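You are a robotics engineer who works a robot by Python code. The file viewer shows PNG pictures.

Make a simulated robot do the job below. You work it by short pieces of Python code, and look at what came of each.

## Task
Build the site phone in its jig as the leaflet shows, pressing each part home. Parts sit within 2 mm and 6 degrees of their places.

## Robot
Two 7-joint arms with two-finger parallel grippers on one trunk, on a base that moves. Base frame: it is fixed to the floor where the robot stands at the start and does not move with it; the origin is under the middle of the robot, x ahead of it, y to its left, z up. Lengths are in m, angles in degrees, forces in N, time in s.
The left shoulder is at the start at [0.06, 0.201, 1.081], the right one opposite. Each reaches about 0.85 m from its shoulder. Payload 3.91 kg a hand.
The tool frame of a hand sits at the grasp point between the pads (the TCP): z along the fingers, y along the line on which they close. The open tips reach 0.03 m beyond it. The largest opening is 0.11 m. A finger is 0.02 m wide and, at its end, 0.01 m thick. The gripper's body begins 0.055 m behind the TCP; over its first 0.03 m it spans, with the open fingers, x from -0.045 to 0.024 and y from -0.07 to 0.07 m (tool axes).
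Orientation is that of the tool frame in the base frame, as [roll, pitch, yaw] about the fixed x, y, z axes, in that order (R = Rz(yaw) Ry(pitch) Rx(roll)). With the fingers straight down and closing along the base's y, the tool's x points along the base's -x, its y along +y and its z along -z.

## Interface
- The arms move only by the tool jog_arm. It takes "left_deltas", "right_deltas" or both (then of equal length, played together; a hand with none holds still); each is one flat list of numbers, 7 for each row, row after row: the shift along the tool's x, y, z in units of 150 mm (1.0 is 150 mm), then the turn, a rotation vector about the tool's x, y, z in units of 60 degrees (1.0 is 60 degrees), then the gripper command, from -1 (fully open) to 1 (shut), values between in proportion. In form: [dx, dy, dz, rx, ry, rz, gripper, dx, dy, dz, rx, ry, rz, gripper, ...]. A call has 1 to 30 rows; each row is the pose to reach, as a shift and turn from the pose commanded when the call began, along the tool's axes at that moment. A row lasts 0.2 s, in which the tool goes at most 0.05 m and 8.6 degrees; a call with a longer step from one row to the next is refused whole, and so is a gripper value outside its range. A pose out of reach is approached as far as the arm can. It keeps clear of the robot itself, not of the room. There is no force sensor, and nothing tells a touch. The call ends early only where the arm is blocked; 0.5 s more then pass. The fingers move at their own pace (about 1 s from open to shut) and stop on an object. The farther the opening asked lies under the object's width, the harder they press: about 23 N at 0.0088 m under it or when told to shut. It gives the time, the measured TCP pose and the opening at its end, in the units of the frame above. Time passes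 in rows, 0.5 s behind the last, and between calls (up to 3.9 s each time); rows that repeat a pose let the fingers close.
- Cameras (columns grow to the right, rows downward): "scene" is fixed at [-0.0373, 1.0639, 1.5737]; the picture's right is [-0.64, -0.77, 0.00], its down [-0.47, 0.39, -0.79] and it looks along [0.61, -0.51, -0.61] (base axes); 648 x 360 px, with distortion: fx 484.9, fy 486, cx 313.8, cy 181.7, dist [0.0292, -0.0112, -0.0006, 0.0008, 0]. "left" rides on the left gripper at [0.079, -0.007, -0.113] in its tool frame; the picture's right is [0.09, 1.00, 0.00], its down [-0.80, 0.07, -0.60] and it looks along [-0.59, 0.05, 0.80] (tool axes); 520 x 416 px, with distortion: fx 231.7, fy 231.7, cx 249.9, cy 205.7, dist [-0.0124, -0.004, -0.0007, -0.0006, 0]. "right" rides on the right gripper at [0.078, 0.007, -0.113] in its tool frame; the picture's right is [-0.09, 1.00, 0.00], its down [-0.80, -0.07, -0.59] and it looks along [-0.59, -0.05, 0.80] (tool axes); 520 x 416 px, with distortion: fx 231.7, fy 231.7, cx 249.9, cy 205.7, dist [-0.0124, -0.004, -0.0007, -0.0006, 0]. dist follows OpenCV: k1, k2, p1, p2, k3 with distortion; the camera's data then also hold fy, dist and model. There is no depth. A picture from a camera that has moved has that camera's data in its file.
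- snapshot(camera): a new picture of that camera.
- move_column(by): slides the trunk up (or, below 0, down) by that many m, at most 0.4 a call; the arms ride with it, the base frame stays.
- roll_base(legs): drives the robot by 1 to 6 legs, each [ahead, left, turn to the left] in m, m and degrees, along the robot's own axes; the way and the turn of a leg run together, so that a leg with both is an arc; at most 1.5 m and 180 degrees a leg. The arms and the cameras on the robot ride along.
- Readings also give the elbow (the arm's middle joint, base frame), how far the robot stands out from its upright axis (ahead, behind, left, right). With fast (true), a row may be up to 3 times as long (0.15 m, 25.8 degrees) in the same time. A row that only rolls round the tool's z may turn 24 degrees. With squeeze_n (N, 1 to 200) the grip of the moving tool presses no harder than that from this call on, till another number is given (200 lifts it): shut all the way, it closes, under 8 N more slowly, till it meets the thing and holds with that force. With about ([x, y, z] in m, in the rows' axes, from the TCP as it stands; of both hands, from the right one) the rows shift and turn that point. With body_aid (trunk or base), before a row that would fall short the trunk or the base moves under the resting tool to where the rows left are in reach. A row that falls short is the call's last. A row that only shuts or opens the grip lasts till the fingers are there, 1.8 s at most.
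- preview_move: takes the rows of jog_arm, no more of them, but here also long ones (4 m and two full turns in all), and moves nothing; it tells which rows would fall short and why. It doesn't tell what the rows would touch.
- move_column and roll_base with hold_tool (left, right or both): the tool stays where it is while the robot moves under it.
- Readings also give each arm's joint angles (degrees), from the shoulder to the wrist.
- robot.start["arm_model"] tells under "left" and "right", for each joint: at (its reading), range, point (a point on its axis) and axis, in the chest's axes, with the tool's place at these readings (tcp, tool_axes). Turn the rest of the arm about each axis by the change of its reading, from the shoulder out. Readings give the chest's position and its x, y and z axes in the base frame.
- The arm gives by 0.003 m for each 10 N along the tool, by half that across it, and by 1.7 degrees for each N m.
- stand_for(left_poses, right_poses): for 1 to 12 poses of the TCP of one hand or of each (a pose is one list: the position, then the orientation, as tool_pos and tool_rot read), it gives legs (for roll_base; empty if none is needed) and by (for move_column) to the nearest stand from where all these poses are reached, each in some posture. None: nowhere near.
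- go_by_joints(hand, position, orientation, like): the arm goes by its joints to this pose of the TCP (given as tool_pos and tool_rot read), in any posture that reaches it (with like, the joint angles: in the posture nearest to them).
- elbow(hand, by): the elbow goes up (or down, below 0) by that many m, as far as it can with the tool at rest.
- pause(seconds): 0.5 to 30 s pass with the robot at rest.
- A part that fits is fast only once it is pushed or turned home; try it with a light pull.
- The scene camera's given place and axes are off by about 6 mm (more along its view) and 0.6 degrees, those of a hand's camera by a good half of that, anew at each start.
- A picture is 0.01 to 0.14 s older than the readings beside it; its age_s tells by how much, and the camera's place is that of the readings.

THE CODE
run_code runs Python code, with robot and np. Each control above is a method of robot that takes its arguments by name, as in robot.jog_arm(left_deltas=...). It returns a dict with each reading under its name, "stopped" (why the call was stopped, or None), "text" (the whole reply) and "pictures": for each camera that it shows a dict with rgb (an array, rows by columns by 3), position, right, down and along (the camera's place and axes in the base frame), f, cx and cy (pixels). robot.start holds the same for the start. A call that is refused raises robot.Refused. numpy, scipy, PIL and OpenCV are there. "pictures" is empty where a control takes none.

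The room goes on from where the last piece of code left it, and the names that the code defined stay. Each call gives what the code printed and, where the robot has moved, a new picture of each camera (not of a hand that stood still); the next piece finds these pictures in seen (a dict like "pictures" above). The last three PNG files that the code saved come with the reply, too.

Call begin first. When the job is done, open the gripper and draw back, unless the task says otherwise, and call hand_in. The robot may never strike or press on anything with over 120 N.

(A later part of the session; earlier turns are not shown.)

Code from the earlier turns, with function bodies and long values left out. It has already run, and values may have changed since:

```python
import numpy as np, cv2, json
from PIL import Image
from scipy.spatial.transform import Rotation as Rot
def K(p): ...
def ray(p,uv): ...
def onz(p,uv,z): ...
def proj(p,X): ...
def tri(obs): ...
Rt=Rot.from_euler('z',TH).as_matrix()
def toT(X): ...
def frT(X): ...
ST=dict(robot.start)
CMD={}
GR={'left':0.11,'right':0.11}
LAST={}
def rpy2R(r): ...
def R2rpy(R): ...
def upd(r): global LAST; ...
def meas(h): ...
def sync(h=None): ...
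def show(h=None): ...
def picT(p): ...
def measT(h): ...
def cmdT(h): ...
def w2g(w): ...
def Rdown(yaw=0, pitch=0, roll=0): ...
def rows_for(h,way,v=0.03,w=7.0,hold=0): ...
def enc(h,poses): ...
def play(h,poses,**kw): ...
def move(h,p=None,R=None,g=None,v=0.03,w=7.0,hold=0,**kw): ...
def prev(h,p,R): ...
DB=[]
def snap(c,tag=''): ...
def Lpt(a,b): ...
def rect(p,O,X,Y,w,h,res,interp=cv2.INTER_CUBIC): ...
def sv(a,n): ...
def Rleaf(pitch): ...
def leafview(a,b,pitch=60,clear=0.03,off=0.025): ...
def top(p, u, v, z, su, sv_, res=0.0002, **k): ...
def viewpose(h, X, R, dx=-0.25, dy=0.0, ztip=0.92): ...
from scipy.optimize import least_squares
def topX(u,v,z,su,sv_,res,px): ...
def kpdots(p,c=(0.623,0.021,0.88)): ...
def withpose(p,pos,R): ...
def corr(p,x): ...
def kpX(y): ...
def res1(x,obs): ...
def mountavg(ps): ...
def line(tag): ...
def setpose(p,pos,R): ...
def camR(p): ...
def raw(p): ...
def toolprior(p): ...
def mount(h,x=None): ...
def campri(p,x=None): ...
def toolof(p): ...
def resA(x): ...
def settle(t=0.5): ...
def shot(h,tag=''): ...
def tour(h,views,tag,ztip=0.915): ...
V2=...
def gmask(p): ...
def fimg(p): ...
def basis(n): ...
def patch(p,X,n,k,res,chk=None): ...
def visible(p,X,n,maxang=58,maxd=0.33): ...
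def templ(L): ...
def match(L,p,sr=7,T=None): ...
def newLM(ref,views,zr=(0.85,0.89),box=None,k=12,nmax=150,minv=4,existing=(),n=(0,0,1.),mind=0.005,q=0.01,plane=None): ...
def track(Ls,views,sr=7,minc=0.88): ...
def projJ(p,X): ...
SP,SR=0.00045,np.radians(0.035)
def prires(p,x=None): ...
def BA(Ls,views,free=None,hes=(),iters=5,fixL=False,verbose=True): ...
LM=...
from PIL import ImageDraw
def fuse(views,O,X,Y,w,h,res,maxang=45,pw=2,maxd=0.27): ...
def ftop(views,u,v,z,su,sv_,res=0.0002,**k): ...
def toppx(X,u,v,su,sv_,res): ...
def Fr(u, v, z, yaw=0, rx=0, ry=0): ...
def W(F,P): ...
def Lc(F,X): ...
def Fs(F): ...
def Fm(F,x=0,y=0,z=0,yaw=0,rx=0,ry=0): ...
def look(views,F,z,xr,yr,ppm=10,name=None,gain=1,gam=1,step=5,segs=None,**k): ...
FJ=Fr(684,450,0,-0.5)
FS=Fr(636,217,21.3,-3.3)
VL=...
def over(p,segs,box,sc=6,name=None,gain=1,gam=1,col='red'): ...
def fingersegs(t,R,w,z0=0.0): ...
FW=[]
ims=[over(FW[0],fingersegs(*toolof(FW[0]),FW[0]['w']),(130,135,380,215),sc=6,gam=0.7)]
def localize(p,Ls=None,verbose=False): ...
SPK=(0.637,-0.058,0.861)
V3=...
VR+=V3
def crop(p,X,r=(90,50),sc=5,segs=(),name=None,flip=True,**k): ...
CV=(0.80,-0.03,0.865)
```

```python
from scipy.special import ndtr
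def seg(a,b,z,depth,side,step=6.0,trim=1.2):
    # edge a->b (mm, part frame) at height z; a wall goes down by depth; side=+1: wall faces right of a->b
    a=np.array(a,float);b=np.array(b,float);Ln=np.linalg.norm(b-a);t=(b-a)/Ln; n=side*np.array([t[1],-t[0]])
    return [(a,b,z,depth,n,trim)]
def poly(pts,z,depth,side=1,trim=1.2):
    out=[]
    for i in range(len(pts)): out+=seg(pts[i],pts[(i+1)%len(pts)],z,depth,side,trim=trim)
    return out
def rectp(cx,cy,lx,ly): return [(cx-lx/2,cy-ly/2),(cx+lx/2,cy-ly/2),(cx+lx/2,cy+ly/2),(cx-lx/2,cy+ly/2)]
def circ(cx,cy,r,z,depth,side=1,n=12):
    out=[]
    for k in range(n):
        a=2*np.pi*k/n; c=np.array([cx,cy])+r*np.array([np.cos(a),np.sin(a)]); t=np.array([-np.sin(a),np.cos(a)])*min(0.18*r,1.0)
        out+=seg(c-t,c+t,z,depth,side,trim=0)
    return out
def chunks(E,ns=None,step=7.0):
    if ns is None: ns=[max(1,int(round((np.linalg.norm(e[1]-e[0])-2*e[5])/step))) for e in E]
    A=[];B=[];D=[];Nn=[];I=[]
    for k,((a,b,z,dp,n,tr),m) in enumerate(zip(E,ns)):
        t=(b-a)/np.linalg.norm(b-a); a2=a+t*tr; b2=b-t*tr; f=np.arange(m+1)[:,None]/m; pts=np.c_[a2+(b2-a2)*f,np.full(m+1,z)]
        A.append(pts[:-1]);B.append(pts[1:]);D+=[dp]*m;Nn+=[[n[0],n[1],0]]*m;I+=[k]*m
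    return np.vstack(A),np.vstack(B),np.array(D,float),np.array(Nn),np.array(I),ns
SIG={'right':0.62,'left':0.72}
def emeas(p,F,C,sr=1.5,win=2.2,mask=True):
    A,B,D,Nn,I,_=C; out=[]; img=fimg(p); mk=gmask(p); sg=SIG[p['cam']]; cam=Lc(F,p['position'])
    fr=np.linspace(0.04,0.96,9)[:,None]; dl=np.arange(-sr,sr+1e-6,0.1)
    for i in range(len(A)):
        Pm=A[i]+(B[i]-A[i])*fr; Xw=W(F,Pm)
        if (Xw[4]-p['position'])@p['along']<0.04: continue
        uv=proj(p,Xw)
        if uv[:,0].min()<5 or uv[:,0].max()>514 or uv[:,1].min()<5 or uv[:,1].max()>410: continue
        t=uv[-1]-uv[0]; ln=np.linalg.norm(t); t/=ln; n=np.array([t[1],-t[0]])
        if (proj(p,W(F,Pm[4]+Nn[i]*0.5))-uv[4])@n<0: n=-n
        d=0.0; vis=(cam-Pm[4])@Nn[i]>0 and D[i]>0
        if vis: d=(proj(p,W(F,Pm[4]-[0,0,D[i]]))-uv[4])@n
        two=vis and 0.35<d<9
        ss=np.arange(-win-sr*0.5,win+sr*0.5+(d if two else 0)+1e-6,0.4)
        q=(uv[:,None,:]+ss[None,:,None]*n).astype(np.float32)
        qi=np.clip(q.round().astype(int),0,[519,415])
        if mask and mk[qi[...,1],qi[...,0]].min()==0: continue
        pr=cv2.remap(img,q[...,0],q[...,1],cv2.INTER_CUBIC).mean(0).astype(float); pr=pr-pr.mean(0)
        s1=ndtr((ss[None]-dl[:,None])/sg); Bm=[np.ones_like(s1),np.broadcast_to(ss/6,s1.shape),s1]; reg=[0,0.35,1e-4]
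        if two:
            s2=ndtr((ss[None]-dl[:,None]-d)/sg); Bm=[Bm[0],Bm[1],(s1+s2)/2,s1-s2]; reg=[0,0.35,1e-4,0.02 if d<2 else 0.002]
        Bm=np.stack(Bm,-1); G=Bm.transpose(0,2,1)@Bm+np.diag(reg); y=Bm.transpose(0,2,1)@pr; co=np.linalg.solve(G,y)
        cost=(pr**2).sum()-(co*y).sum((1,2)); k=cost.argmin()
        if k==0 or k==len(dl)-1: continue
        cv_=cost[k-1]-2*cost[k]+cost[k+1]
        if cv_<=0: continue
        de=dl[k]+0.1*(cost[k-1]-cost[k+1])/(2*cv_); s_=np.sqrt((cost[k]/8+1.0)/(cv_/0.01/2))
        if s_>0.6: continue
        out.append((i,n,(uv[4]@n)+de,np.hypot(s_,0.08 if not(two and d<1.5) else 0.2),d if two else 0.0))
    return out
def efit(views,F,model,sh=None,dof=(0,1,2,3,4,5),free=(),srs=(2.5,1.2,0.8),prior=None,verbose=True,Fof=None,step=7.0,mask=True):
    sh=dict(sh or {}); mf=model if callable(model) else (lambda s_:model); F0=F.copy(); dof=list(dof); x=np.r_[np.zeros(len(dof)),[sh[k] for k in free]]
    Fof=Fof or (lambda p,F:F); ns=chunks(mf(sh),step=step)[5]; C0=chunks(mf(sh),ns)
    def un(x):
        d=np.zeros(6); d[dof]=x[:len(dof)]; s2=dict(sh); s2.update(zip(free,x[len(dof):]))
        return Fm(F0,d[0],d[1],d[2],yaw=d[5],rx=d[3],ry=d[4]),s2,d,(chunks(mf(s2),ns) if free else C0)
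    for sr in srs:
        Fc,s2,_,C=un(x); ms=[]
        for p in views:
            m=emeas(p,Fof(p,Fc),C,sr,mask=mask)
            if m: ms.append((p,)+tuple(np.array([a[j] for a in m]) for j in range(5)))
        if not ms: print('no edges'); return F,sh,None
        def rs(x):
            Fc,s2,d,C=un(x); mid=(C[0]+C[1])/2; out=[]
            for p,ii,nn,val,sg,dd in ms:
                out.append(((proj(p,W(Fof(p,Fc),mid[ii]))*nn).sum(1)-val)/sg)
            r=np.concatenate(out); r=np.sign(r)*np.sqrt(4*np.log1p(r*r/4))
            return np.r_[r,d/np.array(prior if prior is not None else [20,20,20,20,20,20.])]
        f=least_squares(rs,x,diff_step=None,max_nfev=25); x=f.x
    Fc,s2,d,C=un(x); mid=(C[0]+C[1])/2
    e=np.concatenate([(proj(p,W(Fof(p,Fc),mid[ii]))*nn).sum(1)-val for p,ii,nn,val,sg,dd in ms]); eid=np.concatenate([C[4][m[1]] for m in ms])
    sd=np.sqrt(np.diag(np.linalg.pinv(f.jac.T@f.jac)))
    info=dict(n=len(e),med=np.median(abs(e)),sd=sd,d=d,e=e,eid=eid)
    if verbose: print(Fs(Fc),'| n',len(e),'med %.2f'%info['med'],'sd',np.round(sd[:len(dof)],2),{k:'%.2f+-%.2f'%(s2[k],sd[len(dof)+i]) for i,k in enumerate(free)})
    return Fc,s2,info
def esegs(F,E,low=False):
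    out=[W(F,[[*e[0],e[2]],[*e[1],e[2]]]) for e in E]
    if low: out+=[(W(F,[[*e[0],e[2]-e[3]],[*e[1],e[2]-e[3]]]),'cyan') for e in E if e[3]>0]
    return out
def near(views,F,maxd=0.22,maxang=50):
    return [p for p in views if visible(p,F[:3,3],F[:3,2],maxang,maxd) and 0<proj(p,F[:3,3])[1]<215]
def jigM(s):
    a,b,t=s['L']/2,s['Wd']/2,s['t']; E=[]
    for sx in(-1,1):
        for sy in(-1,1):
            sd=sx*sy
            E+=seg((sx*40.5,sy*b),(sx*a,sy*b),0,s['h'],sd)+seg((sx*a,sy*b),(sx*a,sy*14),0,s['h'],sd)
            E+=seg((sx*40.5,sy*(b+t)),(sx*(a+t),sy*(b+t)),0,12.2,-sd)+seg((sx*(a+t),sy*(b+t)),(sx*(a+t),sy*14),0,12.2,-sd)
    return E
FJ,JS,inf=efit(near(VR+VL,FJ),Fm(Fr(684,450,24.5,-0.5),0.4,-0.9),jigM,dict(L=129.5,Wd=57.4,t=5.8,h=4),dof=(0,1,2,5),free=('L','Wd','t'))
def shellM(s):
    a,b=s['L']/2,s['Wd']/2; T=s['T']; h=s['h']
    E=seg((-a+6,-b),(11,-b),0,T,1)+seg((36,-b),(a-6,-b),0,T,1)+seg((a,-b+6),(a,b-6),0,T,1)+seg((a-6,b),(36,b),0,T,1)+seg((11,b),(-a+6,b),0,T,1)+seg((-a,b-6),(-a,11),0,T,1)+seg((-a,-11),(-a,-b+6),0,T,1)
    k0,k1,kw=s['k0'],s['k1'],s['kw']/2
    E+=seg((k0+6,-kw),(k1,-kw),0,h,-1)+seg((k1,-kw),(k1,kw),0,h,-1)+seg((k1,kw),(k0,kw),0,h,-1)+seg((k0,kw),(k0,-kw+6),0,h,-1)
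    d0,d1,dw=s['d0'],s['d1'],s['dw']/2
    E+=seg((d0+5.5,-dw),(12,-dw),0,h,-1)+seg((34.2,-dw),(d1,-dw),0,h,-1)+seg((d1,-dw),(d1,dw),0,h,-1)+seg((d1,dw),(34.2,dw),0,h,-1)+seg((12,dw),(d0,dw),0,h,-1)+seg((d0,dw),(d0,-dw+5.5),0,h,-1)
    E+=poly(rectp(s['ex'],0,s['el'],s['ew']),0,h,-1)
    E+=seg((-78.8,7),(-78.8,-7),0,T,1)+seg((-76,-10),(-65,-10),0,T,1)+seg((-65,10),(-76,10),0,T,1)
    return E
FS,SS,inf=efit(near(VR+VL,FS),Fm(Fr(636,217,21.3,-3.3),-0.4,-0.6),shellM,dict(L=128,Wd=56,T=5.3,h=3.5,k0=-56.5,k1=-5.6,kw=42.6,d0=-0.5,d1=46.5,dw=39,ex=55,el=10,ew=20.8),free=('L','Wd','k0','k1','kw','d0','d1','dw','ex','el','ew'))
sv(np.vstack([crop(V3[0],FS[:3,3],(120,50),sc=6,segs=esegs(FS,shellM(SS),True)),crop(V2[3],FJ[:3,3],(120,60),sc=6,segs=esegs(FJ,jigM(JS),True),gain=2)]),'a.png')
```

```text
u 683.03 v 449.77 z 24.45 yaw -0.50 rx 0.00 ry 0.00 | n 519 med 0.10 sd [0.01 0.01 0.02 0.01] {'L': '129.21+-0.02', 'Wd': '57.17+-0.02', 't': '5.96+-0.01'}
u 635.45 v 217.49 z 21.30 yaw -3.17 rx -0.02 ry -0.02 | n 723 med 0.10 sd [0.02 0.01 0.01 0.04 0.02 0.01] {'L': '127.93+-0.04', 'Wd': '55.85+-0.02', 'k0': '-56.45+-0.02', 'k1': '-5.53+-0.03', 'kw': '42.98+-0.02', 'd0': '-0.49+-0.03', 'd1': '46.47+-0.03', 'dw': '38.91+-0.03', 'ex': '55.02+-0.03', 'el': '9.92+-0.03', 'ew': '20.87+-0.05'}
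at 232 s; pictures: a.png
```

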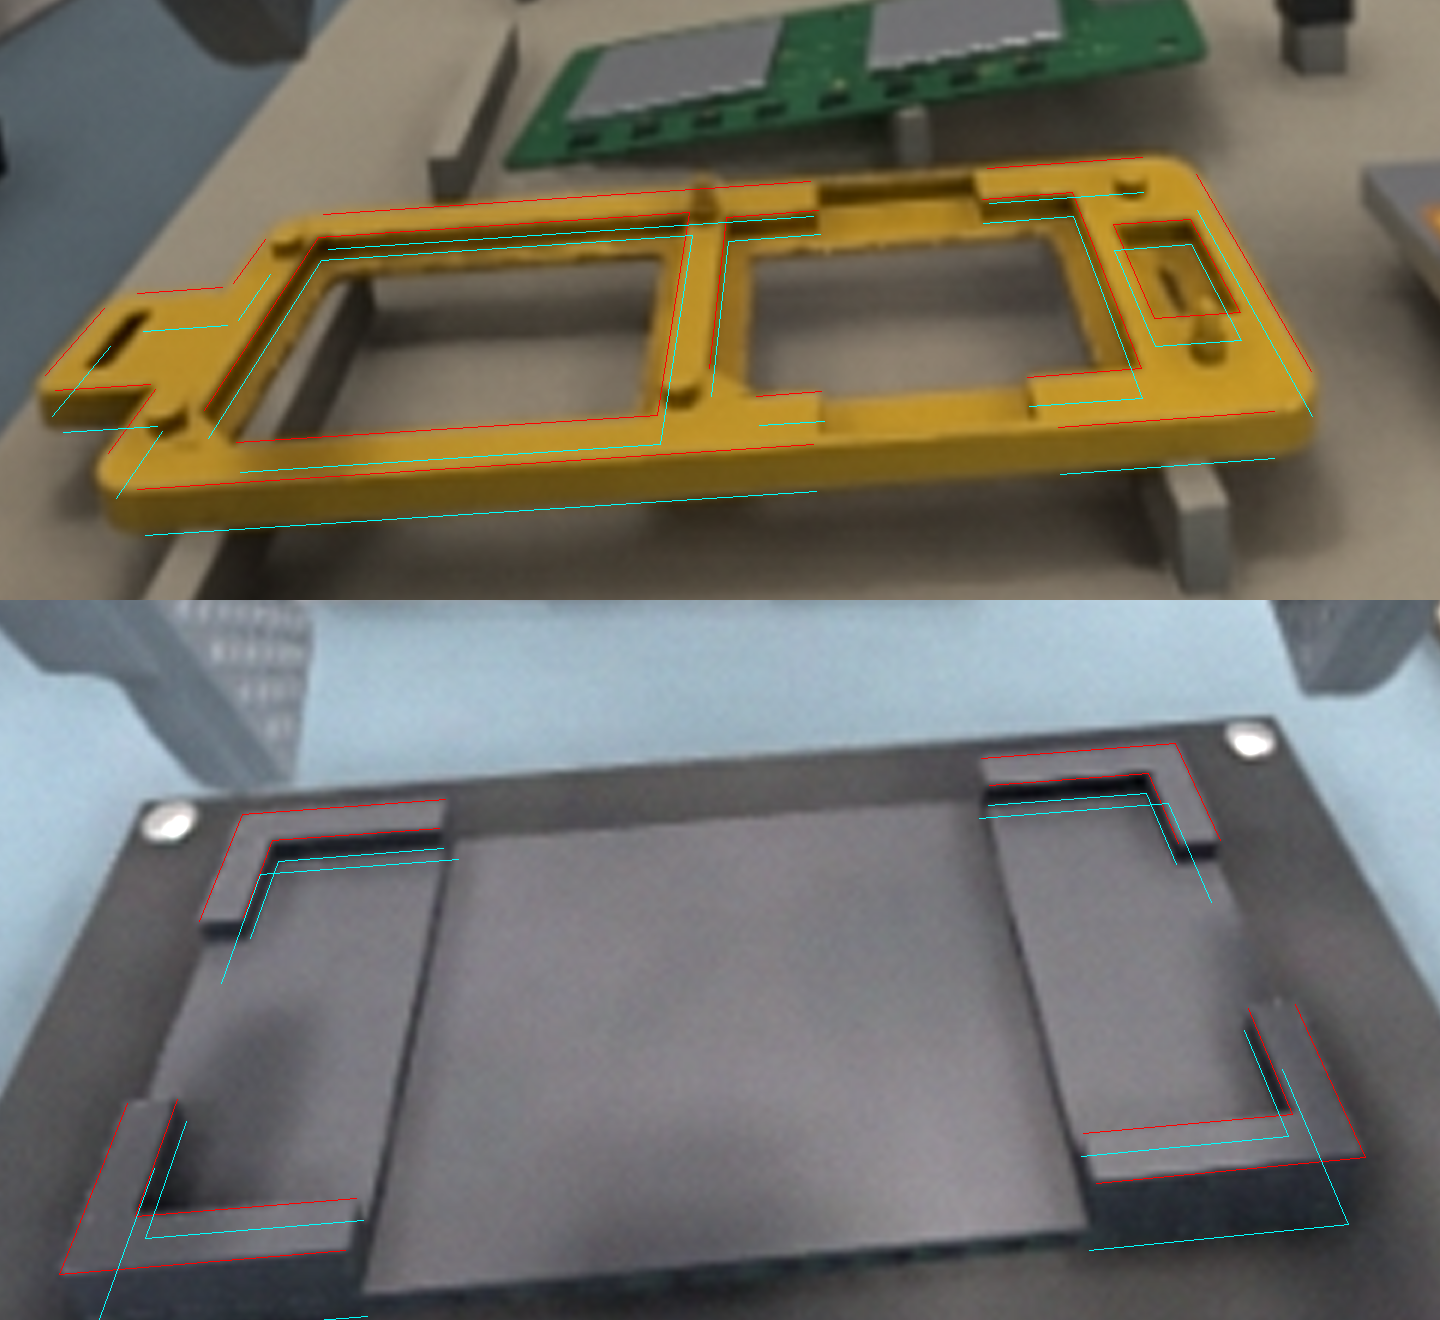

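```python
SS.update(L=128,Wd=56,T=5.0,h=3.5,k0=-56.5,k1=-5.5,kw=43,d0=-0.5,d1=46.5,dw=39,ex=55,el=10,ew=21)
def F4(t,R): F=np.eye(4); F[:3,:3]=R; F[:3,3]=t; return F
inv=np.linalg.inv
def Ftool(F,x,y,ztip,gyaw=0,tilt=0):
    # gyaw=0: camera on the part's +X side, fingers close along Y. (x,y,ztip)= middle of the fingertips. tilt>0: tool leans to the camera's side
    T=Fm(F,x,y,ztip,yaw=gyaw); T=Fm(T,ry=tilt); T=Fm(T,z=30); return T@np.diag([1.,-1,-1,1])
def TF(p): return F4(*toolof(p))
TIP=Fm(np.eye(4),z=30)
def goT(h,T,**k): return move(h,T[:3,3],T[:3,:3],**k)
def light(p):
    for k in('f32','soft'): p.pop(k,None)
def lshot(h,tag='s',held=None,wait=0.7,verbose=False):
    if wait: settle(wait)
    p=snap(h,tag); setpose(p,*campri(p))
    if held is not None: p['held']=held
    localize(p,verbose=verbose)
    if len(DB)>40: light(DB[-30])
    return p
def perr(Tn,Tt,pt=TIP):
    a,b=Tn@pt,Tt@pt
    return (b[:3,3]-a[:3,3]),Rot.from_matrix(Tt[:3,:3]@Tn[:3,:3].T).as_rotvec()
def nudge(h,dp,dr=None,pt=TIP,**k):
    c,R=cmdT(h); piv=c+R@pt[:3,3]; R2=R if dr is None else Rot.from_rotvec(dr).as_matrix()@R
    return move(h,piv+dp-R2@pt[:3,3],R2,**k)
def servo(h,Tt,tol=(0.25,0.25,0.3),rtol=0.2,maxit=8,gain=0.8,held=None,pt=TIP,verbose=True,ax=(1,1,1)):
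    for it in range(maxit+1):
        p=lshot(h,held=held); dp,dr=perr(TF(p),Tt,pt); dp=dp*ax
        if verbose: print(' it',it,'n',p['nlm'],'med %.2f'%p['med'],'err mm',np.round(dp*1000,2),'deg',np.round(np.degrees(dr),2))
        if (abs(dp)*1000<tol).all() and abs(np.degrees(dr)).max()<rtol: return p,True
        if it==maxit or np.linalg.norm(dp)>0.008: break
        nudge(h,dp*(1 if it==0 else gain),dr*gain if abs(np.degrees(dr)).max()>rtol*0.6 else None,pt)
    return p,False
Th=Ftool(FS,0,0,25); print(prev('right',Th[:3,3],Th[:3,:3]))
goT('right',Ftool(FS,0,0,60),g=0.068); goT('right',Th,v=0.015)
p,ok=servo('right',Th)
Th=Ftool(FS,0,0,8); nudge('right',np.array([0,0,-0.017]),v=0.006)
p,ok=servo('right',Th); show('right')
crop(p,FS[:3,3],(100,110),sc=4,segs=esegs(FS,shellM(SS))+fingersegs(*toolof(p),p['w']),name='a.png');
```

```text
right hand would fall short: row 1 (row 1: joint 7 at its end (1 is at the shoulder); short by 0.035 m and 23.0 degrees; another posture of the arm reaches the last pose; with body_aid the robot looks for a place from which the rows are in reach)
 it 0 n 24 med 0.23 err mm [-23.95  19.34  -8.49] deg [-1.66  1.81 23.11]
 it 0 n 22 med 0.20 err mm [-22.98  16.39  -9.18] deg [-1.99  2.09 22.64]
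right T [0.6571 0.2003 0.9185] rpyT [-178.5    2.4 -115.8] w 0.0679 q [28.9, 78.3, 79.5, 103.2, 91.3, -94.2, -172.3] cmd-meas mm [-21.7  17.2  -9.2]
at 239 s; pictures: scene, right, a.png
```

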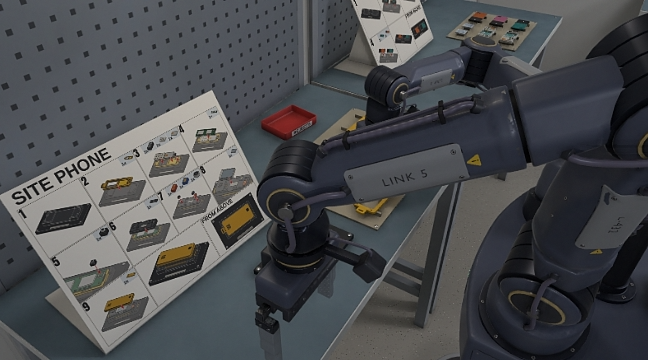

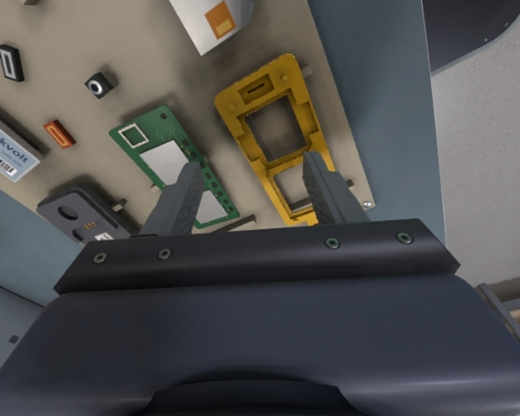

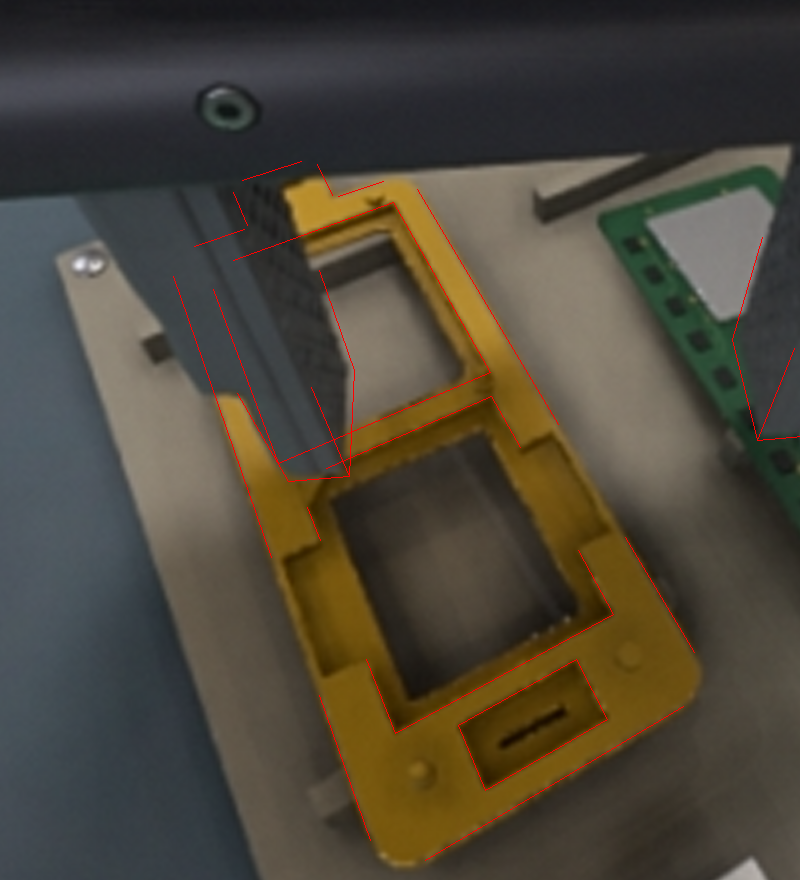

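```python
print(LAST['text'])
sync('right')
c,R=cmdT('right'); move('right',c+[-0.02,-0.03,0.13],v=0.02); show('right'); print(toT(ST['right_elbow']))
```

```text
time: 239.4
left_tool_pos: [0.2758, 0.8266, 1.0619]
left_tool_rot: [-179.8, 0.0, -161.7]
left_grip_width: 0.1098
left_joint angles: [-2.4, -2.4, -31.4, 107.6, -20.4, 65.7, -21.6]
left_elbow: [0.0566, 0.6435, 1.3984]
right_tool_pos: [0.5617, 0.3955, 0.9185]
right_tool_rot: [-178.5, 2.4, -97.6]
right_grip_width: 0.0679
right_joint angles: [28.9, 78.3, 79.5, 103.2, 91.3, -94.2, -172.3]
right_elbow: [0.5543, 0.0767, 1.0864]
trunk travel left (down, up): [-0.525, 0.065]
robot x, y, heading: [0.1089, 0.3258, 17.8]
stands out: [0.512, 0.287, 0.495, 0.441]
chest position: [0.1086, 0.3288, 1.0775]
chest axes: [[0.9524, 0.3048, -0.0016], [-0.3048, 0.9524, -0.0004], [0.0014, 0.0009, 1.0]]
right T [0.6391 0.1665 1.0494] rpyT [-178.5    2.4 -115.8] w 0.0679 q [28.8, 73.5, 100.3, 101.1, 100.5, -113.6, -172.3] cmd-meas mm [-2.   3.8 -0.9]
[ 0.5472 -0.1055  1.1217]
at 242 s; pictures: scene, right
```

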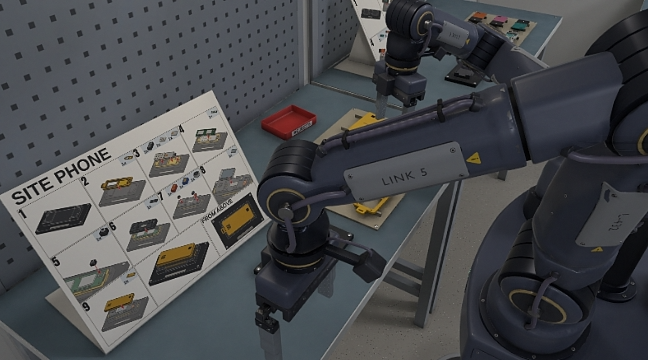

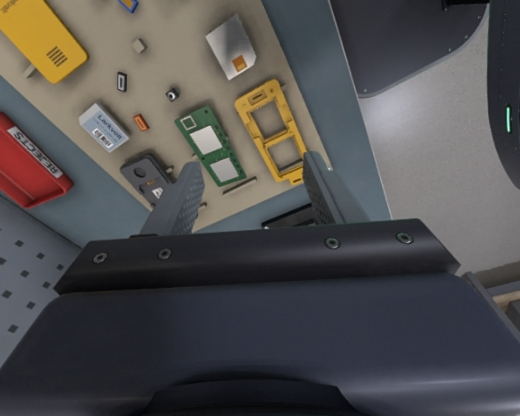

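```python
r=upd(robot.go_by_joints(hand='right',position=[float(x) for x in frT([0.64,0.10,1.06])],orientation=[float(x) for x in R2rpy(Rt@Rdown(0))],like=[-4,22,3,95,-24,65,19]))
settle(1); sync('right'); show('right')
def play(h,poses,check=True,**kw):
    for i in range(0,len(poses),30):
        ch=poses[i:i+30]; e=enc(h,ch)
        if check and (np.linalg.norm(ch[-1][0]-cmdT(h)[0])>0.012 or len(ch)>4):
            t=robot.preview_move(**{h+'_deltas':e})['text']
            if 'every row is in reach' not in t: raise RuntimeError(t)
        r=upd(robot.jog_arm(**{h+'_deltas':e},**kw))
        GR[h]=ch[-1][2]
        if r.get('stopped'):
            print(r['text']); sync(h); raise RuntimeError('stopped')
        if not r['text'].startswith('time'): print(r['text'].split('time:')[0])
        CMD[h]=(frT(ch[-1][0]),Rt@ch[-1][1])
    return True
```

```text
right T [0.6401 0.1007 1.0602] rpyT [-180.    -0.1 -179.8] w 0.0679 q [-10.2, 20.0, 3.9, 99.6, -22.7, 67.4, 23.5] cmd-meas mm [0. 0. 0.]
at 248 s; pictures: scene, right
```

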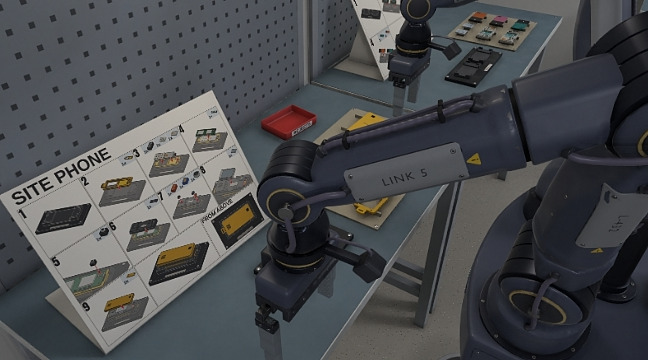

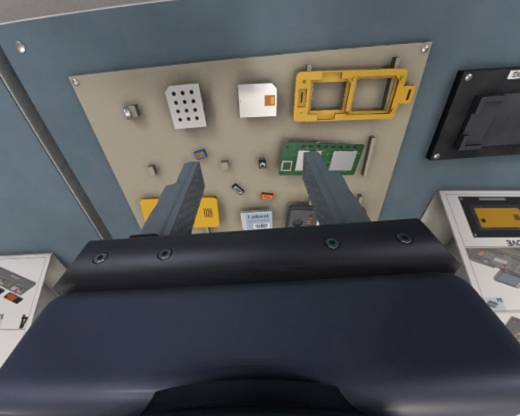

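```python
goT('right',Ftool(FS,0,0,60),g=0.068); Th=Ftool(FS,0,0,25); goT('right',Th,v=0.015)
p,ok=servo('right',Th); print(ok)
if ok:
    Th=Ftool(FS,0,0,8); nudge('right',np.array([0,0,-0.017]),v=0.006)
    p,ok=servo('right',Th); show('right')
crop(p,FS[:3,3],(100,110),sc=4,segs=esegs(FS,shellM(SS))+fingersegs(*toolof(p),p['w']),name='a.png');
```

```text
it 0 n 27 med 0.13 err mm [-2.06  0.34  0.53] deg [-0.06 -0.3   0.3 ]
 it 1 n 26 med 0.16 err mm [ 0.46 -0.58 -0.32] deg [ 0.08  0.44 -0.2 ]
 it 2 n 27 med 0.15 err mm [0.46 0.12 0.01] deg [ 0.   -0.11  0.12]
 it 3 n 27 med 0.15 err mm [0.48 0.14 0.07] deg [ 0.   -0.11  0.11]
 it 4 n 27 med 0.17 err mm [0.48 0.15 0.05] deg [ 0.   -0.11  0.12]
 it 5 n 28 med 0.15 err mm [-0.97  0.17  0.26] deg [ 0.01 -0.12  0.13]
 it 6 n 27 med 0.16 err mm [-0.21  0.65 -0.05] deg [ 0.02 -0.11  0.12]
 it 7 n 26 med 0.20 err mm [ 0.32 -0.4  -0.53] deg [-0.09  0.24 -0.36]
 it 8 n 27 med 0.20 err mm [ 0.23 -0.4   0.55] deg [-0.11  0.21  0.13]
False
at 262 s; pictures: scene, right, a.png
```

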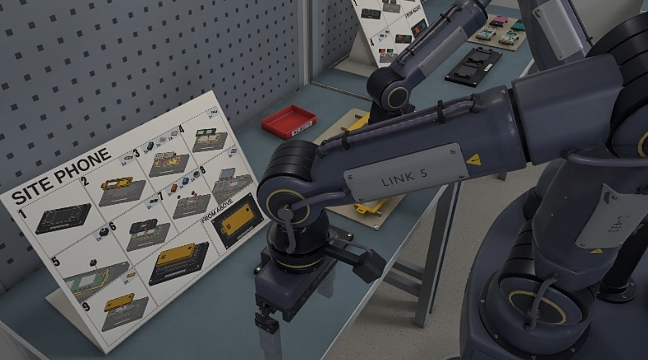

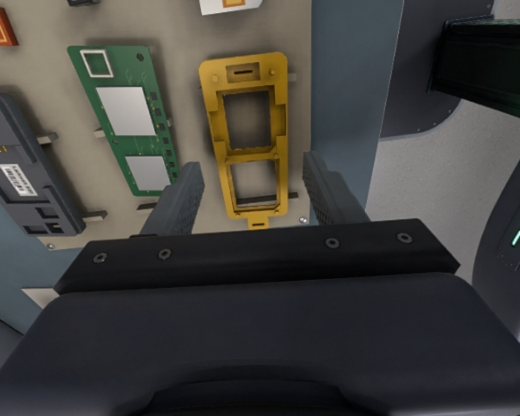

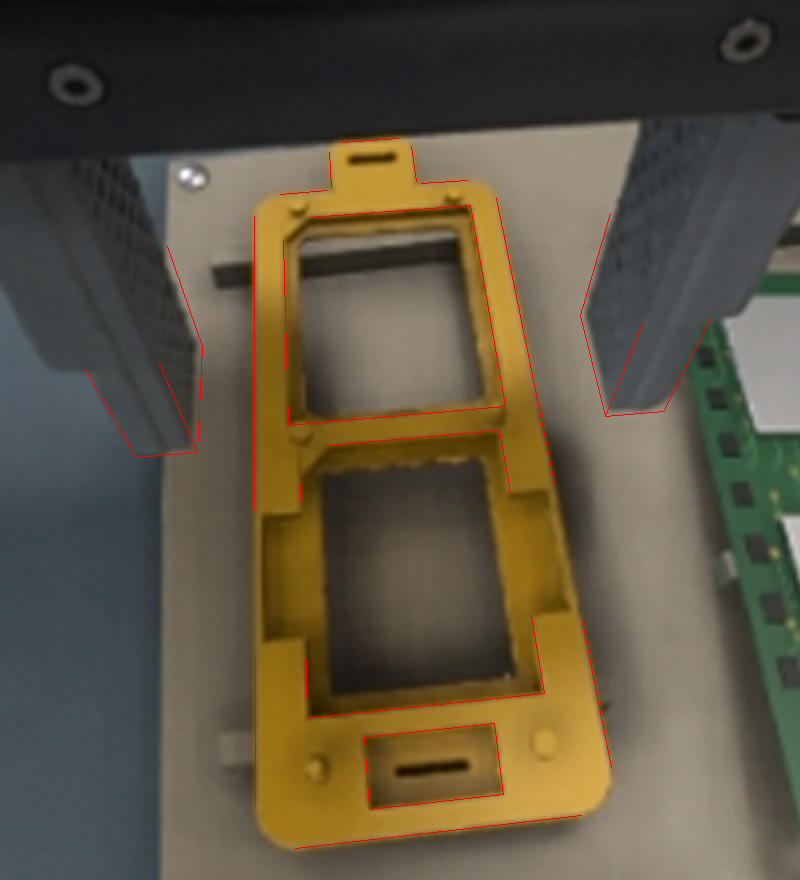

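```python
c0,Rc0=cmdT('right')
def reapp(h,c,R,up=0.004,d=None,hold=1):
    d=np.array([0,0,up]) if d is None else np.array(d)
    return play(h,[(c+d,R,GR[h])]*(1+hold)+[(c,R,GR[h])],check=False)
for off in([0,0,0],[0,0,0],[0,0,0],[0.3,0,0],[0.6,0,0],[0.3,0,0],[0,0,0],[0,0.3,0],[0,0.6,0],[0,0.3,0],[0,0,0],[0,0,0.3],[0,0,0.6],[0,0,0]):
    reapp('right',c0+np.array(off)/1000,Rc0); p=lshot('right'); dp,dr=perr(TF(p),Th)
    print(off,np.round(-dp*1000,2),np.round(-np.degrees(dr),2),ST['right_joint angles'],ST['chest position'],ST['time'])
```

```text
[0, 0, 0] [-0.73  0.28 -0.53] [ 0.11 -0.22 -0.13] [-9.0, 42.3, 18.0, 104.5, -40.6, 50.9, -33.2] [0.1091, 0.3292, 1.0807] 264.0
[0, 0, 0] [-0.9  -0.79 -0.5 ] [ 0.09 -0.21 -0.14] [-8.9, 42.2, 17.9, 104.6, -40.6, 50.8, -33.3] [0.1091, 0.3292, 1.0807] 265.6
[0, 0, 0] [-0.8  -0.63 -0.58] [ 0.09 -0.21 -0.13] [-9.0, 42.2, 17.9, 104.6, -40.6, 50.8, -33.3] [0.1091, 0.3292, 1.0807] 267.2
[0.3, 0, 0] [-0.6  -0.35 -0.48] [ 0.1  -0.22 -0.13] [-9.0, 42.3, 17.9, 104.5, -40.5, 50.9, -33.3] [0.1091, 0.3292, 1.0807] 268.9
[0.6, 0, 0] [-0.51 -0.13 -0.46] [ 0.11 -0.2  -0.14] [-9.0, 42.3, 17.9, 104.5, -40.5, 50.8, -33.3] [0.1091, 0.3292, 1.0807] 270.5
[0.3, 0, 0] [ 0.11 -0.82  0.47] [ 0.09 -0.18 -0.12] [-9.0, 42.2, 17.9, 104.4, -40.4, 51.0, -33.5] [0.1091, 0.3292, 1.0807] 272.1
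[0, 0, 0] [ 0.49 -0.83 -0.5 ] [ 0.14 -0.2  -0.14] [-9.0, 42.3, 17.8, 104.3, -40.5, 50.9, -33.5] [0.1091, 0.3292, 1.0807] 273.8
[0, 0.3, 0] [ 0.06  0.29 -0.51] [ 0.1  -0.19 -0.12] [-9.1, 42.4, 17.8, 104.3, -40.5, 50.9, -33.4] [0.1091, 0.3292, 1.0807] 275.4
[0, 0.6, 0] [-0.64 -0.01 -0.65] [ 0.1  -0.22 -0.13] [-9.1, 42.3, 17.7, 104.5, -40.5, 50.8, -33.3] [0.1091, 0.3292, 1.0807] 277.0
[0, 0.3, 0] [-0.07 -0.75 -0.26] [ 0.12 -0.22 -0.13] [-9.1, 42.2, 17.7, 104.4, -40.4, 50.9, -33.5] [0.1091, 0.3292, 1.0807] 278.6
[0, 0, 0] [ 0.02 -0.53  0.89] [ 0.14 -0.19 -0.13] [-9.1, 42.1, 17.8, 104.4, -40.3, 51.0, -33.6] [0.1091, 0.3292, 1.0807] 280.2
[0, 0, 0.3] [ 0.16 -0.23 -0.03] [ 0.12 -0.19 -0.13] [-9.2, 42.3, 17.7, 104.3, -40.3, 50.9, -33.5] [0.1091, 0.3292, 1.0807] 281.9
[0, 0, 0.6] [0.27 0.02 0.9 ] [ 0.13 -0.2  -0.13] [-9.2, 42.2, 17.7, 104.2, -40.2, 51.0, -33.6] [0.1091, 0.3292, 1.0807] 283.5
[0, 0, 0] [-0.18  0.09 -0.23] [ 0.08 -0.19 -0.13] [-9.2, 42.3, 17.6, 104.4, -40.3, 50.8, -33.5] [0.1091, 0.3292, 1.0807] 285.3
at 285 s; pictures: scene
```

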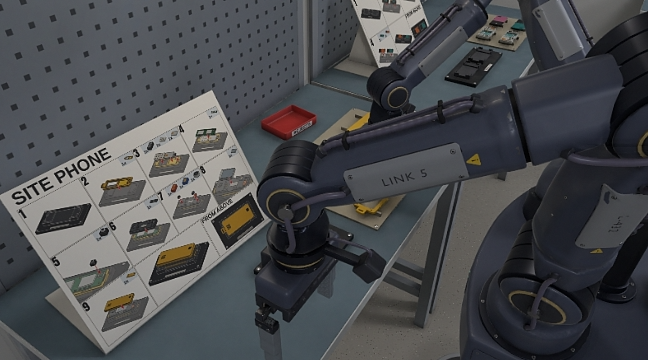

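```python
def col(by):
    r=upd(robot.move_column(by=float(by)))
    if not r['text'].startswith('time'): print(r['text'].split('time:')[0])
    for h in CMD: CMD[h]=(CMD[h][0]+np.array([0,0,by]),CMD[h][1])
    return r
def rep(tag):
    p=lshot('right'); dp,dr=perr(TF(p),Th)
    print(tag,np.round(-dp*1000,2),np.round(-np.degrees(dr),2),ST['right_joint angles'],ST['chest position'],ST['time'])
rep('start')
for by in(-0.003,-0.001,-0.0005,-0.002,-0.005,0.002,0.0095):
    try: col(by)
    except robot.Refused as e: print('refused',e); continue
    rep(by)
move('right'); rep('null')
move('right',g=0.062); rep('grip')
move('right',g=0.068); rep('grip')
```

```text
start [-0.22  0.08 -0.29] [ 0.08 -0.19 -0.13] [-9.2, 42.3, 17.6, 104.4, -40.3, 50.8, -33.5] [0.1091, 0.3292, 1.0807] 286.0
-0.003 [-0.19  0.24 -3.09] [ 0.1  -0.22 -0.14] [-9.3, 42.6, 17.4, 104.4, -40.6, 50.4, -33.3] [0.1091, 0.3292, 1.0807] 287.2
-0.001 [-0.03 -0.09 -4.4 ] [ 0.01 -0.11 -0.13] [-8.7, 42.6, 18.4, 104.3, -41.0, 51.2, -33.0] [0.1089, 0.3289, 1.0762] 288.6
-0.0005 [-0.02 -0.02 -4.89] [ 0.01 -0.08 -0.13] [-8.7, 42.7, 18.3, 104.3, -41.1, 51.1, -32.9] [0.1089, 0.3289, 1.0762] 289.9
-0.002 [ 0.04  0.19 -6.87] [ 0.01 -0.07 -0.13] [-8.7, 42.6, 18.4, 104.2, -41.0, 51.3, -33.0] [0.1095, 0.33, 1.0748] 291.4
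-0.005 [  0.11   0.37 -11.86] [ 0.02 -0.09 -0.13] [-8.7, 42.8, 18.3, 104.2, -41.1, 51.1, -32.9] [0.1076, 0.3283, 1.0705] 292.8
0.002 [ 0.16  0.43 -9.76] [-0.01 -0.1  -0.14] [-8.7, 42.5, 18.5, 104.1, -40.9, 51.4, -33.1] [0.1076, 0.3283, 1.0705] 294.2
0.0095 [-0.4   0.2  -0.61] [-0.02 -0.09 -0.14] [-8.8, 42.4, 18.4, 104.3, -40.8, 51.4, -33.1] [0.109, 0.3287, 1.0793] 295.7
null [-0.42  0.22 -0.64] [-0.02 -0.09 -0.14] [-8.8, 42.4, 18.4, 104.3, -40.8, 51.4, -33.1] [0.109, 0.3287, 1.0793] 296.7
grip [-0.37  0.32 -0.24] [-0.14 -0.02 -0.15] [-8.8, 42.4, 18.4, 104.2, -40.7, 51.5, -33.1] [0.109, 0.3287, 1.0793] 298.0
grip [-0.27  0.51 -0.49] [-0.14  0.03 -0.15] [-8.8, 42.5, 18.4, 104.1, -40.7, 51.6, -33.1] [0.109, 0.3287, 1.0793] 299.3
at 299 s; pictures: scene
```

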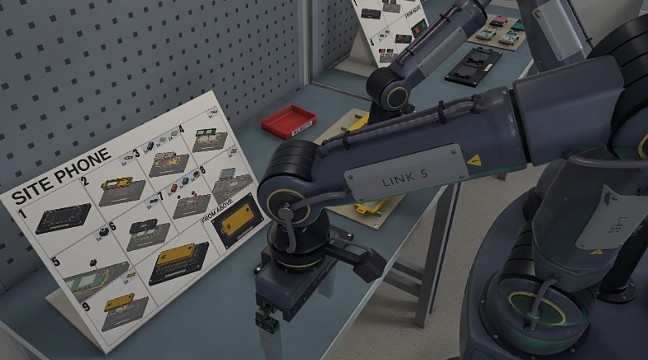

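```python
def servo(h,Tt,tol=(0.25,0.25,0.8),rtol=0.25,maxit=20,held=None,pt=TIP,verbose=False,errf=None,up=0.0015):
    log=[]
    for it in range(maxit+1):
        p=lshot(h,held=held); dp,dr=errf(p) if errf else perr(TF(p),Tt,pt)
        log.append(np.round(np.r_[dp*1000,np.degrees(dr)],2))
        if verbose: print(' it',it,'n',p['nlm'],'med %.2f'%p['med'],log[-1])
        ok=(abs(dp)*1000<tol).all() and (abs(np.degrees(dr))<rtol).all()
        if ok or it==maxit or np.linalg.norm(dp)>0.008: break
        g=0.95 if np.linalg.norm(dp)>0.0018 else (0.65 if it<2 else 0.45)
        c,R=cmdT(h); piv=c+R@pt[:3,3]
        R2=Rot.from_rotvec(dr*(0.9 if abs(np.degrees(dr)).max()>0.6 else 0.6)).as_matrix()@R if (abs(np.degrees(dr))>np.array(rtol)*0.7).any() else R
        c2=piv+g*dp-R2@pt[:3,3]
        play(h,[(c2+[0,0,up],R2,GR[h]),(c2,R2,GR[h])],check=False)
    print('servo',ok,'its',it,'n',p['nlm'],'med %.2f'%p['med'],'first',log[0],'last',log[-1])
    return p,ok
def lower(h,Tt,p=None,pt=TIP,held=None,tol=0.2,n=2):
    for i in range(n):
        dz=perr(TF(p),Tt,pt)[0][2]
        if abs(dz)*1000<tol: break
        col(dz); p=lshot(h,held=held)
    dp,dr=perr(TF(p),Tt,pt); print('lowered: err',np.round(dp*1000,2),np.round(np.degrees(dr),2),'n',p['nlm']); return p
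Th=Ftool(FS,0,0,6); goT('right',Th,v=0.008)
p,ok=servo('right',Th,tol=(0.3,0.8,1),verbose=True)
Tg=Ftool(FS,0,0,-5.8); p=lower('right',Tg,p)
crop(p,FS[:3,3],(100,110),sc=4,segs=esegs(FS,shellM(SS))+fingersegs(*toolof(p),p['w']),name='a.png');
```

```text
it 0 n 19 med 0.21 [-0.79  0.13  1.22  0.12 -0.    0.16]
 it 1 n 20 med 0.20 [-1.36  0.9  -0.22  0.17  0.    0.15]
 it 2 n 20 med 0.19 [-0.38 -0.15 -0.79  0.17 -0.03  0.16]
 it 3 n 20 med 0.16 [ 0.52 -0.29 -0.45  0.14 -0.01  0.15]
 it 4 n 20 med 0.23 [ 0.39 -0.51  0.81  0.16 -0.05  0.16]
 it 5 n 20 med 0.17 [-0.21  0.26 -0.19  0.13 -0.05  0.16]
servo True its 5 n 20 med 0.17 first [-0.79  0.13  1.22  0.12 -0.    0.16] last [-0.21  0.26 -0.19  0.13 -0.05  0.16]
lowered: err [-0.31  0.03 -0.17] [ 0.18 -0.    0.16] n 16
at 310 s; pictures: scene, right, left, a.png
```

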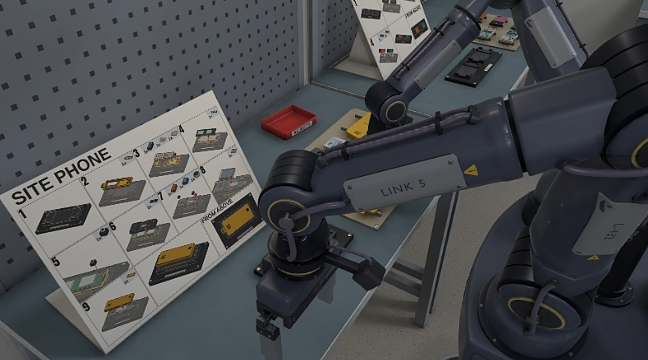

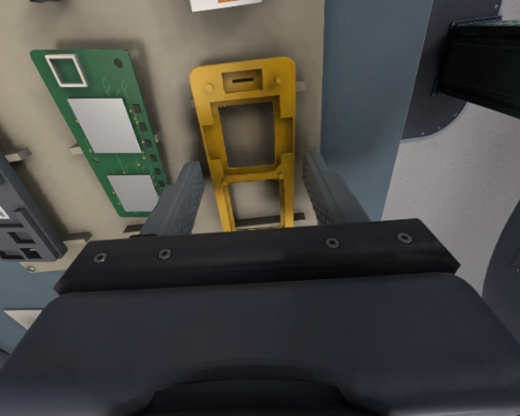

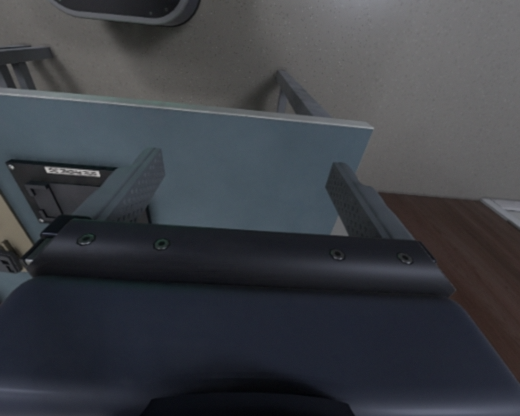

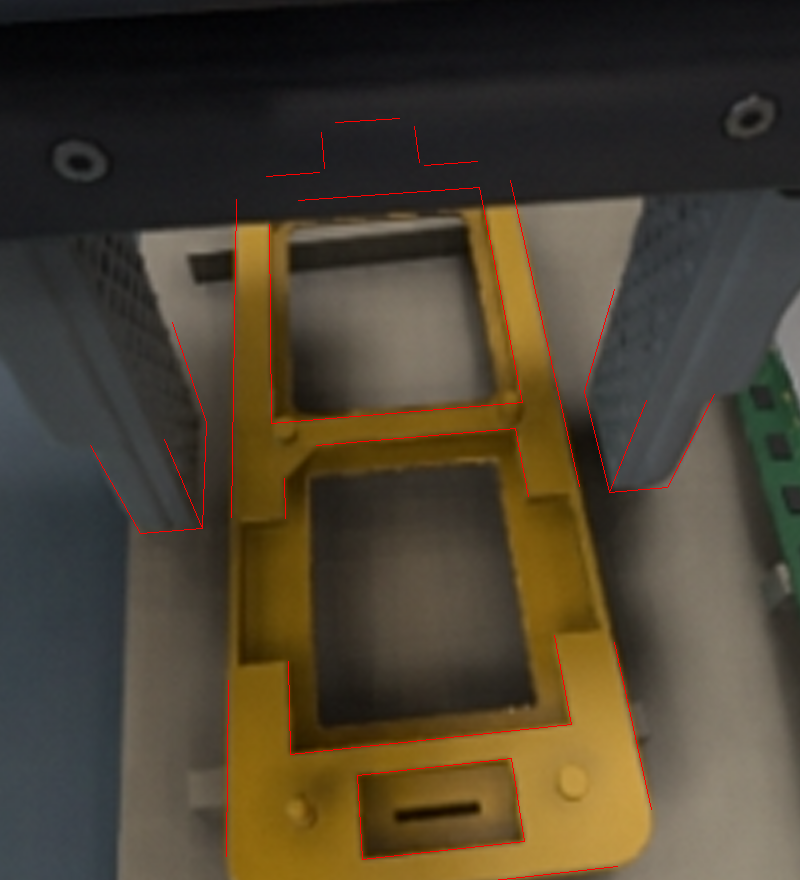

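```python
def kill(F,xr,yr,zr=(-30,15)):
    n=0
    for L in LM:
        x=Lc(F,L['X'])
        if L.get('live',True) and xr[0]<x[0]<xr[1] and yr[0]<x[1]<yr[1] and zr[0]<x[2]<zr[1]: L['live']=False; n+=1
    return n
def grip(h,w,sq=None,hold=4):
    kw={} if sq is None else dict(squeeze_n=sq)
    move(h,g=w,hold=hold,**kw); settle(0.6); return ST[h+'_grip_width']
def inhand(p,G,model,sh=None,**k):
    F,_,inf=efit([p],TF(p)@G,model,sh,**k); return inv(TF(p))@F,inf
def Gs(G):
    X=G[:3,3]*1000; e=Rot.from_matrix(G[:3,:3]@np.diag([1.,-1,-1])).as_euler('xyz',degrees=True); return 'in tool: '+str(np.round(X,2))+' rot '+str(np.round(e,2))
def boxpts(G,xr,yr,zr): return W(G,[[x,y,z] for x in xr for y in yr for z in zr])
print(kill(FS,(-85,70),(-33,33)))
G0=inv(TF(p))@FS; print(Gs(G0))
print(grip('right',0.0,15))
p=lshot('right',verbose=True); G,inf=inhand(p,G0,shellM,SS); print(Gs(G))
col(0.012)
p=lshot('right',verbose=True); G,inf=inhand(p,G,shellM,SS); print(Gs(G),p['w'])
nudge('right',np.array([0,0,0.035]),v=0.012)
p=lshot('right',verbose=True); G,inf=inhand(p,G,shellM,SS); print(Gs(G),p['w'])
crop(p,(TF(p)@G)[:3,3],(100,110),sc=4,segs=esegs(TF(p)@G,shellM(SS))+fingersegs(*toolof(p),p['w']),name='a.png');
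```

```text
11
in tool: [ 0.01  0.31 24.37] rot [-0.01 -0.18 -0.16]
0.0557
loc 148 right n 11 med 0.14 prior [-0.07 -0.06 -0.25  0.    0.   -0.01]
u 635.94 v 217.60 z 21.37 yaw -3.24 rx -1.51 ry 0.06 | n 42 med 0.10 sd [0.03 0.04 0.09 0.35 0.15 0.05] {}
in tool: [ 0.1   0.03 24.  ] rot [-1.51 -0.24 -0.08]
loc 149 right n 14 med 0.15 prior [-0.52  0.32 -0.39  0.    0.01  0.01]
u 635.87 v 217.80 z 33.87 yaw -3.28 rx -1.22 ry 0.01 | n 42 med 0.12 sd [0.03 0.04 0.1  0.34 0.16 0.05] {}
in tool: [ 0.08  0.04 24.15] rot [-1.17 -0.14 -0.04] 0.0557
loc 150 right n 20 med 0.12 prior [ 0.05  0.01 -0.21  0.01 -0.01 -0.01]
u 636.46 v 217.79 z 69.83 yaw -3.46 rx 1.49 ry 2.69 | n 39 med 0.16 sd [0.03 0.06 0.12 0.43 0.21 0.07] {}
in tool: [ 0.05 -0.02 22.47] rot [ 1.49 -2.85  0.16] 0.0557
at 316 s; pictures: scene, right, left, a.png
```

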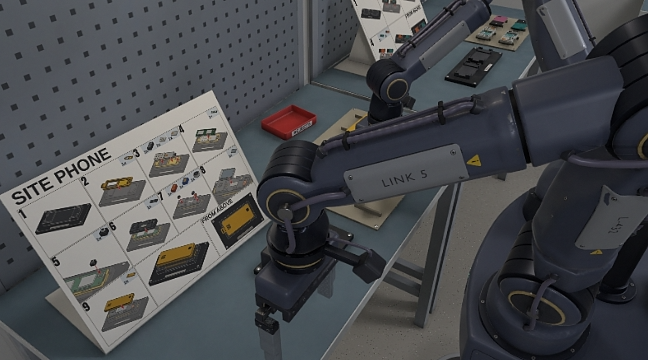

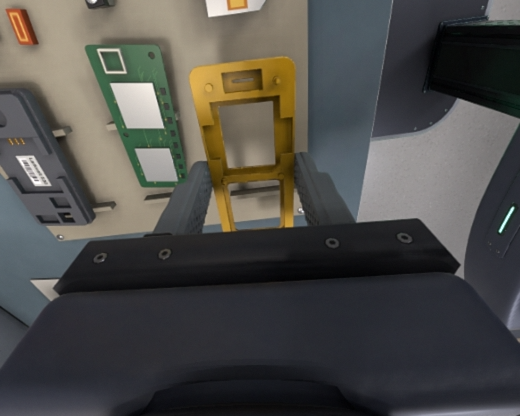

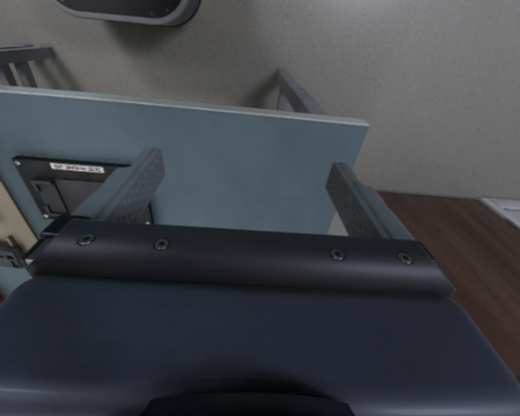

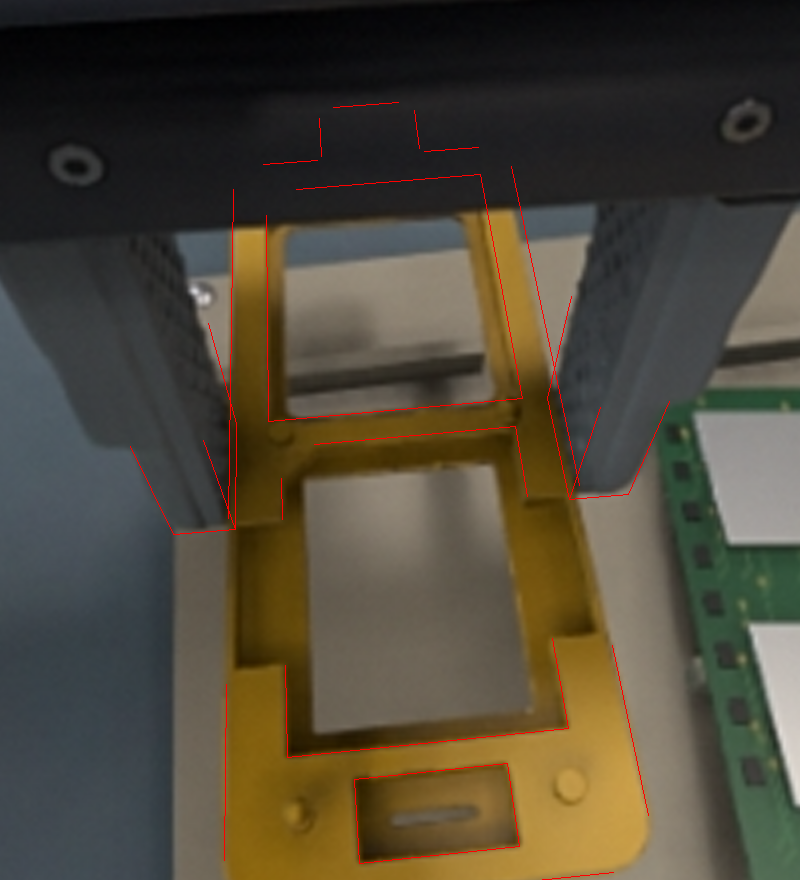

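```python
pa,pb,pc=DB[147],DB[148],DB[150]
for q in(pa,pb,DB[149],pc):
    Gq,inf=inhand(q,G0,shellM,SS,dof=(0,1,5),verbose=False); print(Gs(Gq),inf['n'],round(inf['med'],3))
    Gq,inf=inhand(q,G0,shellM,SS,dof=(0,1,2,4,5),verbose=False); print('   ',Gs(Gq),inf['n'],round(inf['med'],3))
sv(np.hstack([over(q,esegs(TF(q)@Gq,shellM(SS)),(185,50,305,232),sc=5,gam=0.7) for q in(pb,pc)]),'a.png')
print(onz(picT(seen['left']),[(372,126),(330,218)],0.85))
```

```text
in tool: [ 0.07  0.32 24.37] rot [-0.01 -0.18 -0.12] 51 0.131
    in tool: [ 0.02  0.31 24.63] rot [-0.01 -0.18 -0.12] 50 0.123
in tool: [ 0.04  0.1  24.37] rot [-0.01 -0.18 -0.03] 42 0.123
    in tool: [ 0.07  0.1  24.14] rot [-0.01 -0.3  -0.02] 41 0.124
in tool: [ 0.04  0.11 24.37] rot [-0.01 -0.18 -0.03] 44 0.111
    in tool: [ 0.05  0.11 24.22] rot [-0.01 -0.3  -0.03] 43 0.12
in tool: [ 0.04  0.07 24.37] rot [-0.01 -0.18 -0.02] 40 0.176
    in tool: [ 0.06 -0.08 22.58] rot [-0.01 -2.44  0.13] 38 0.149
[[0.5271 0.8722 0.85  ]
 [0.6956 0.8622 0.85  ]]
at 316 s; pictures: a.png
```

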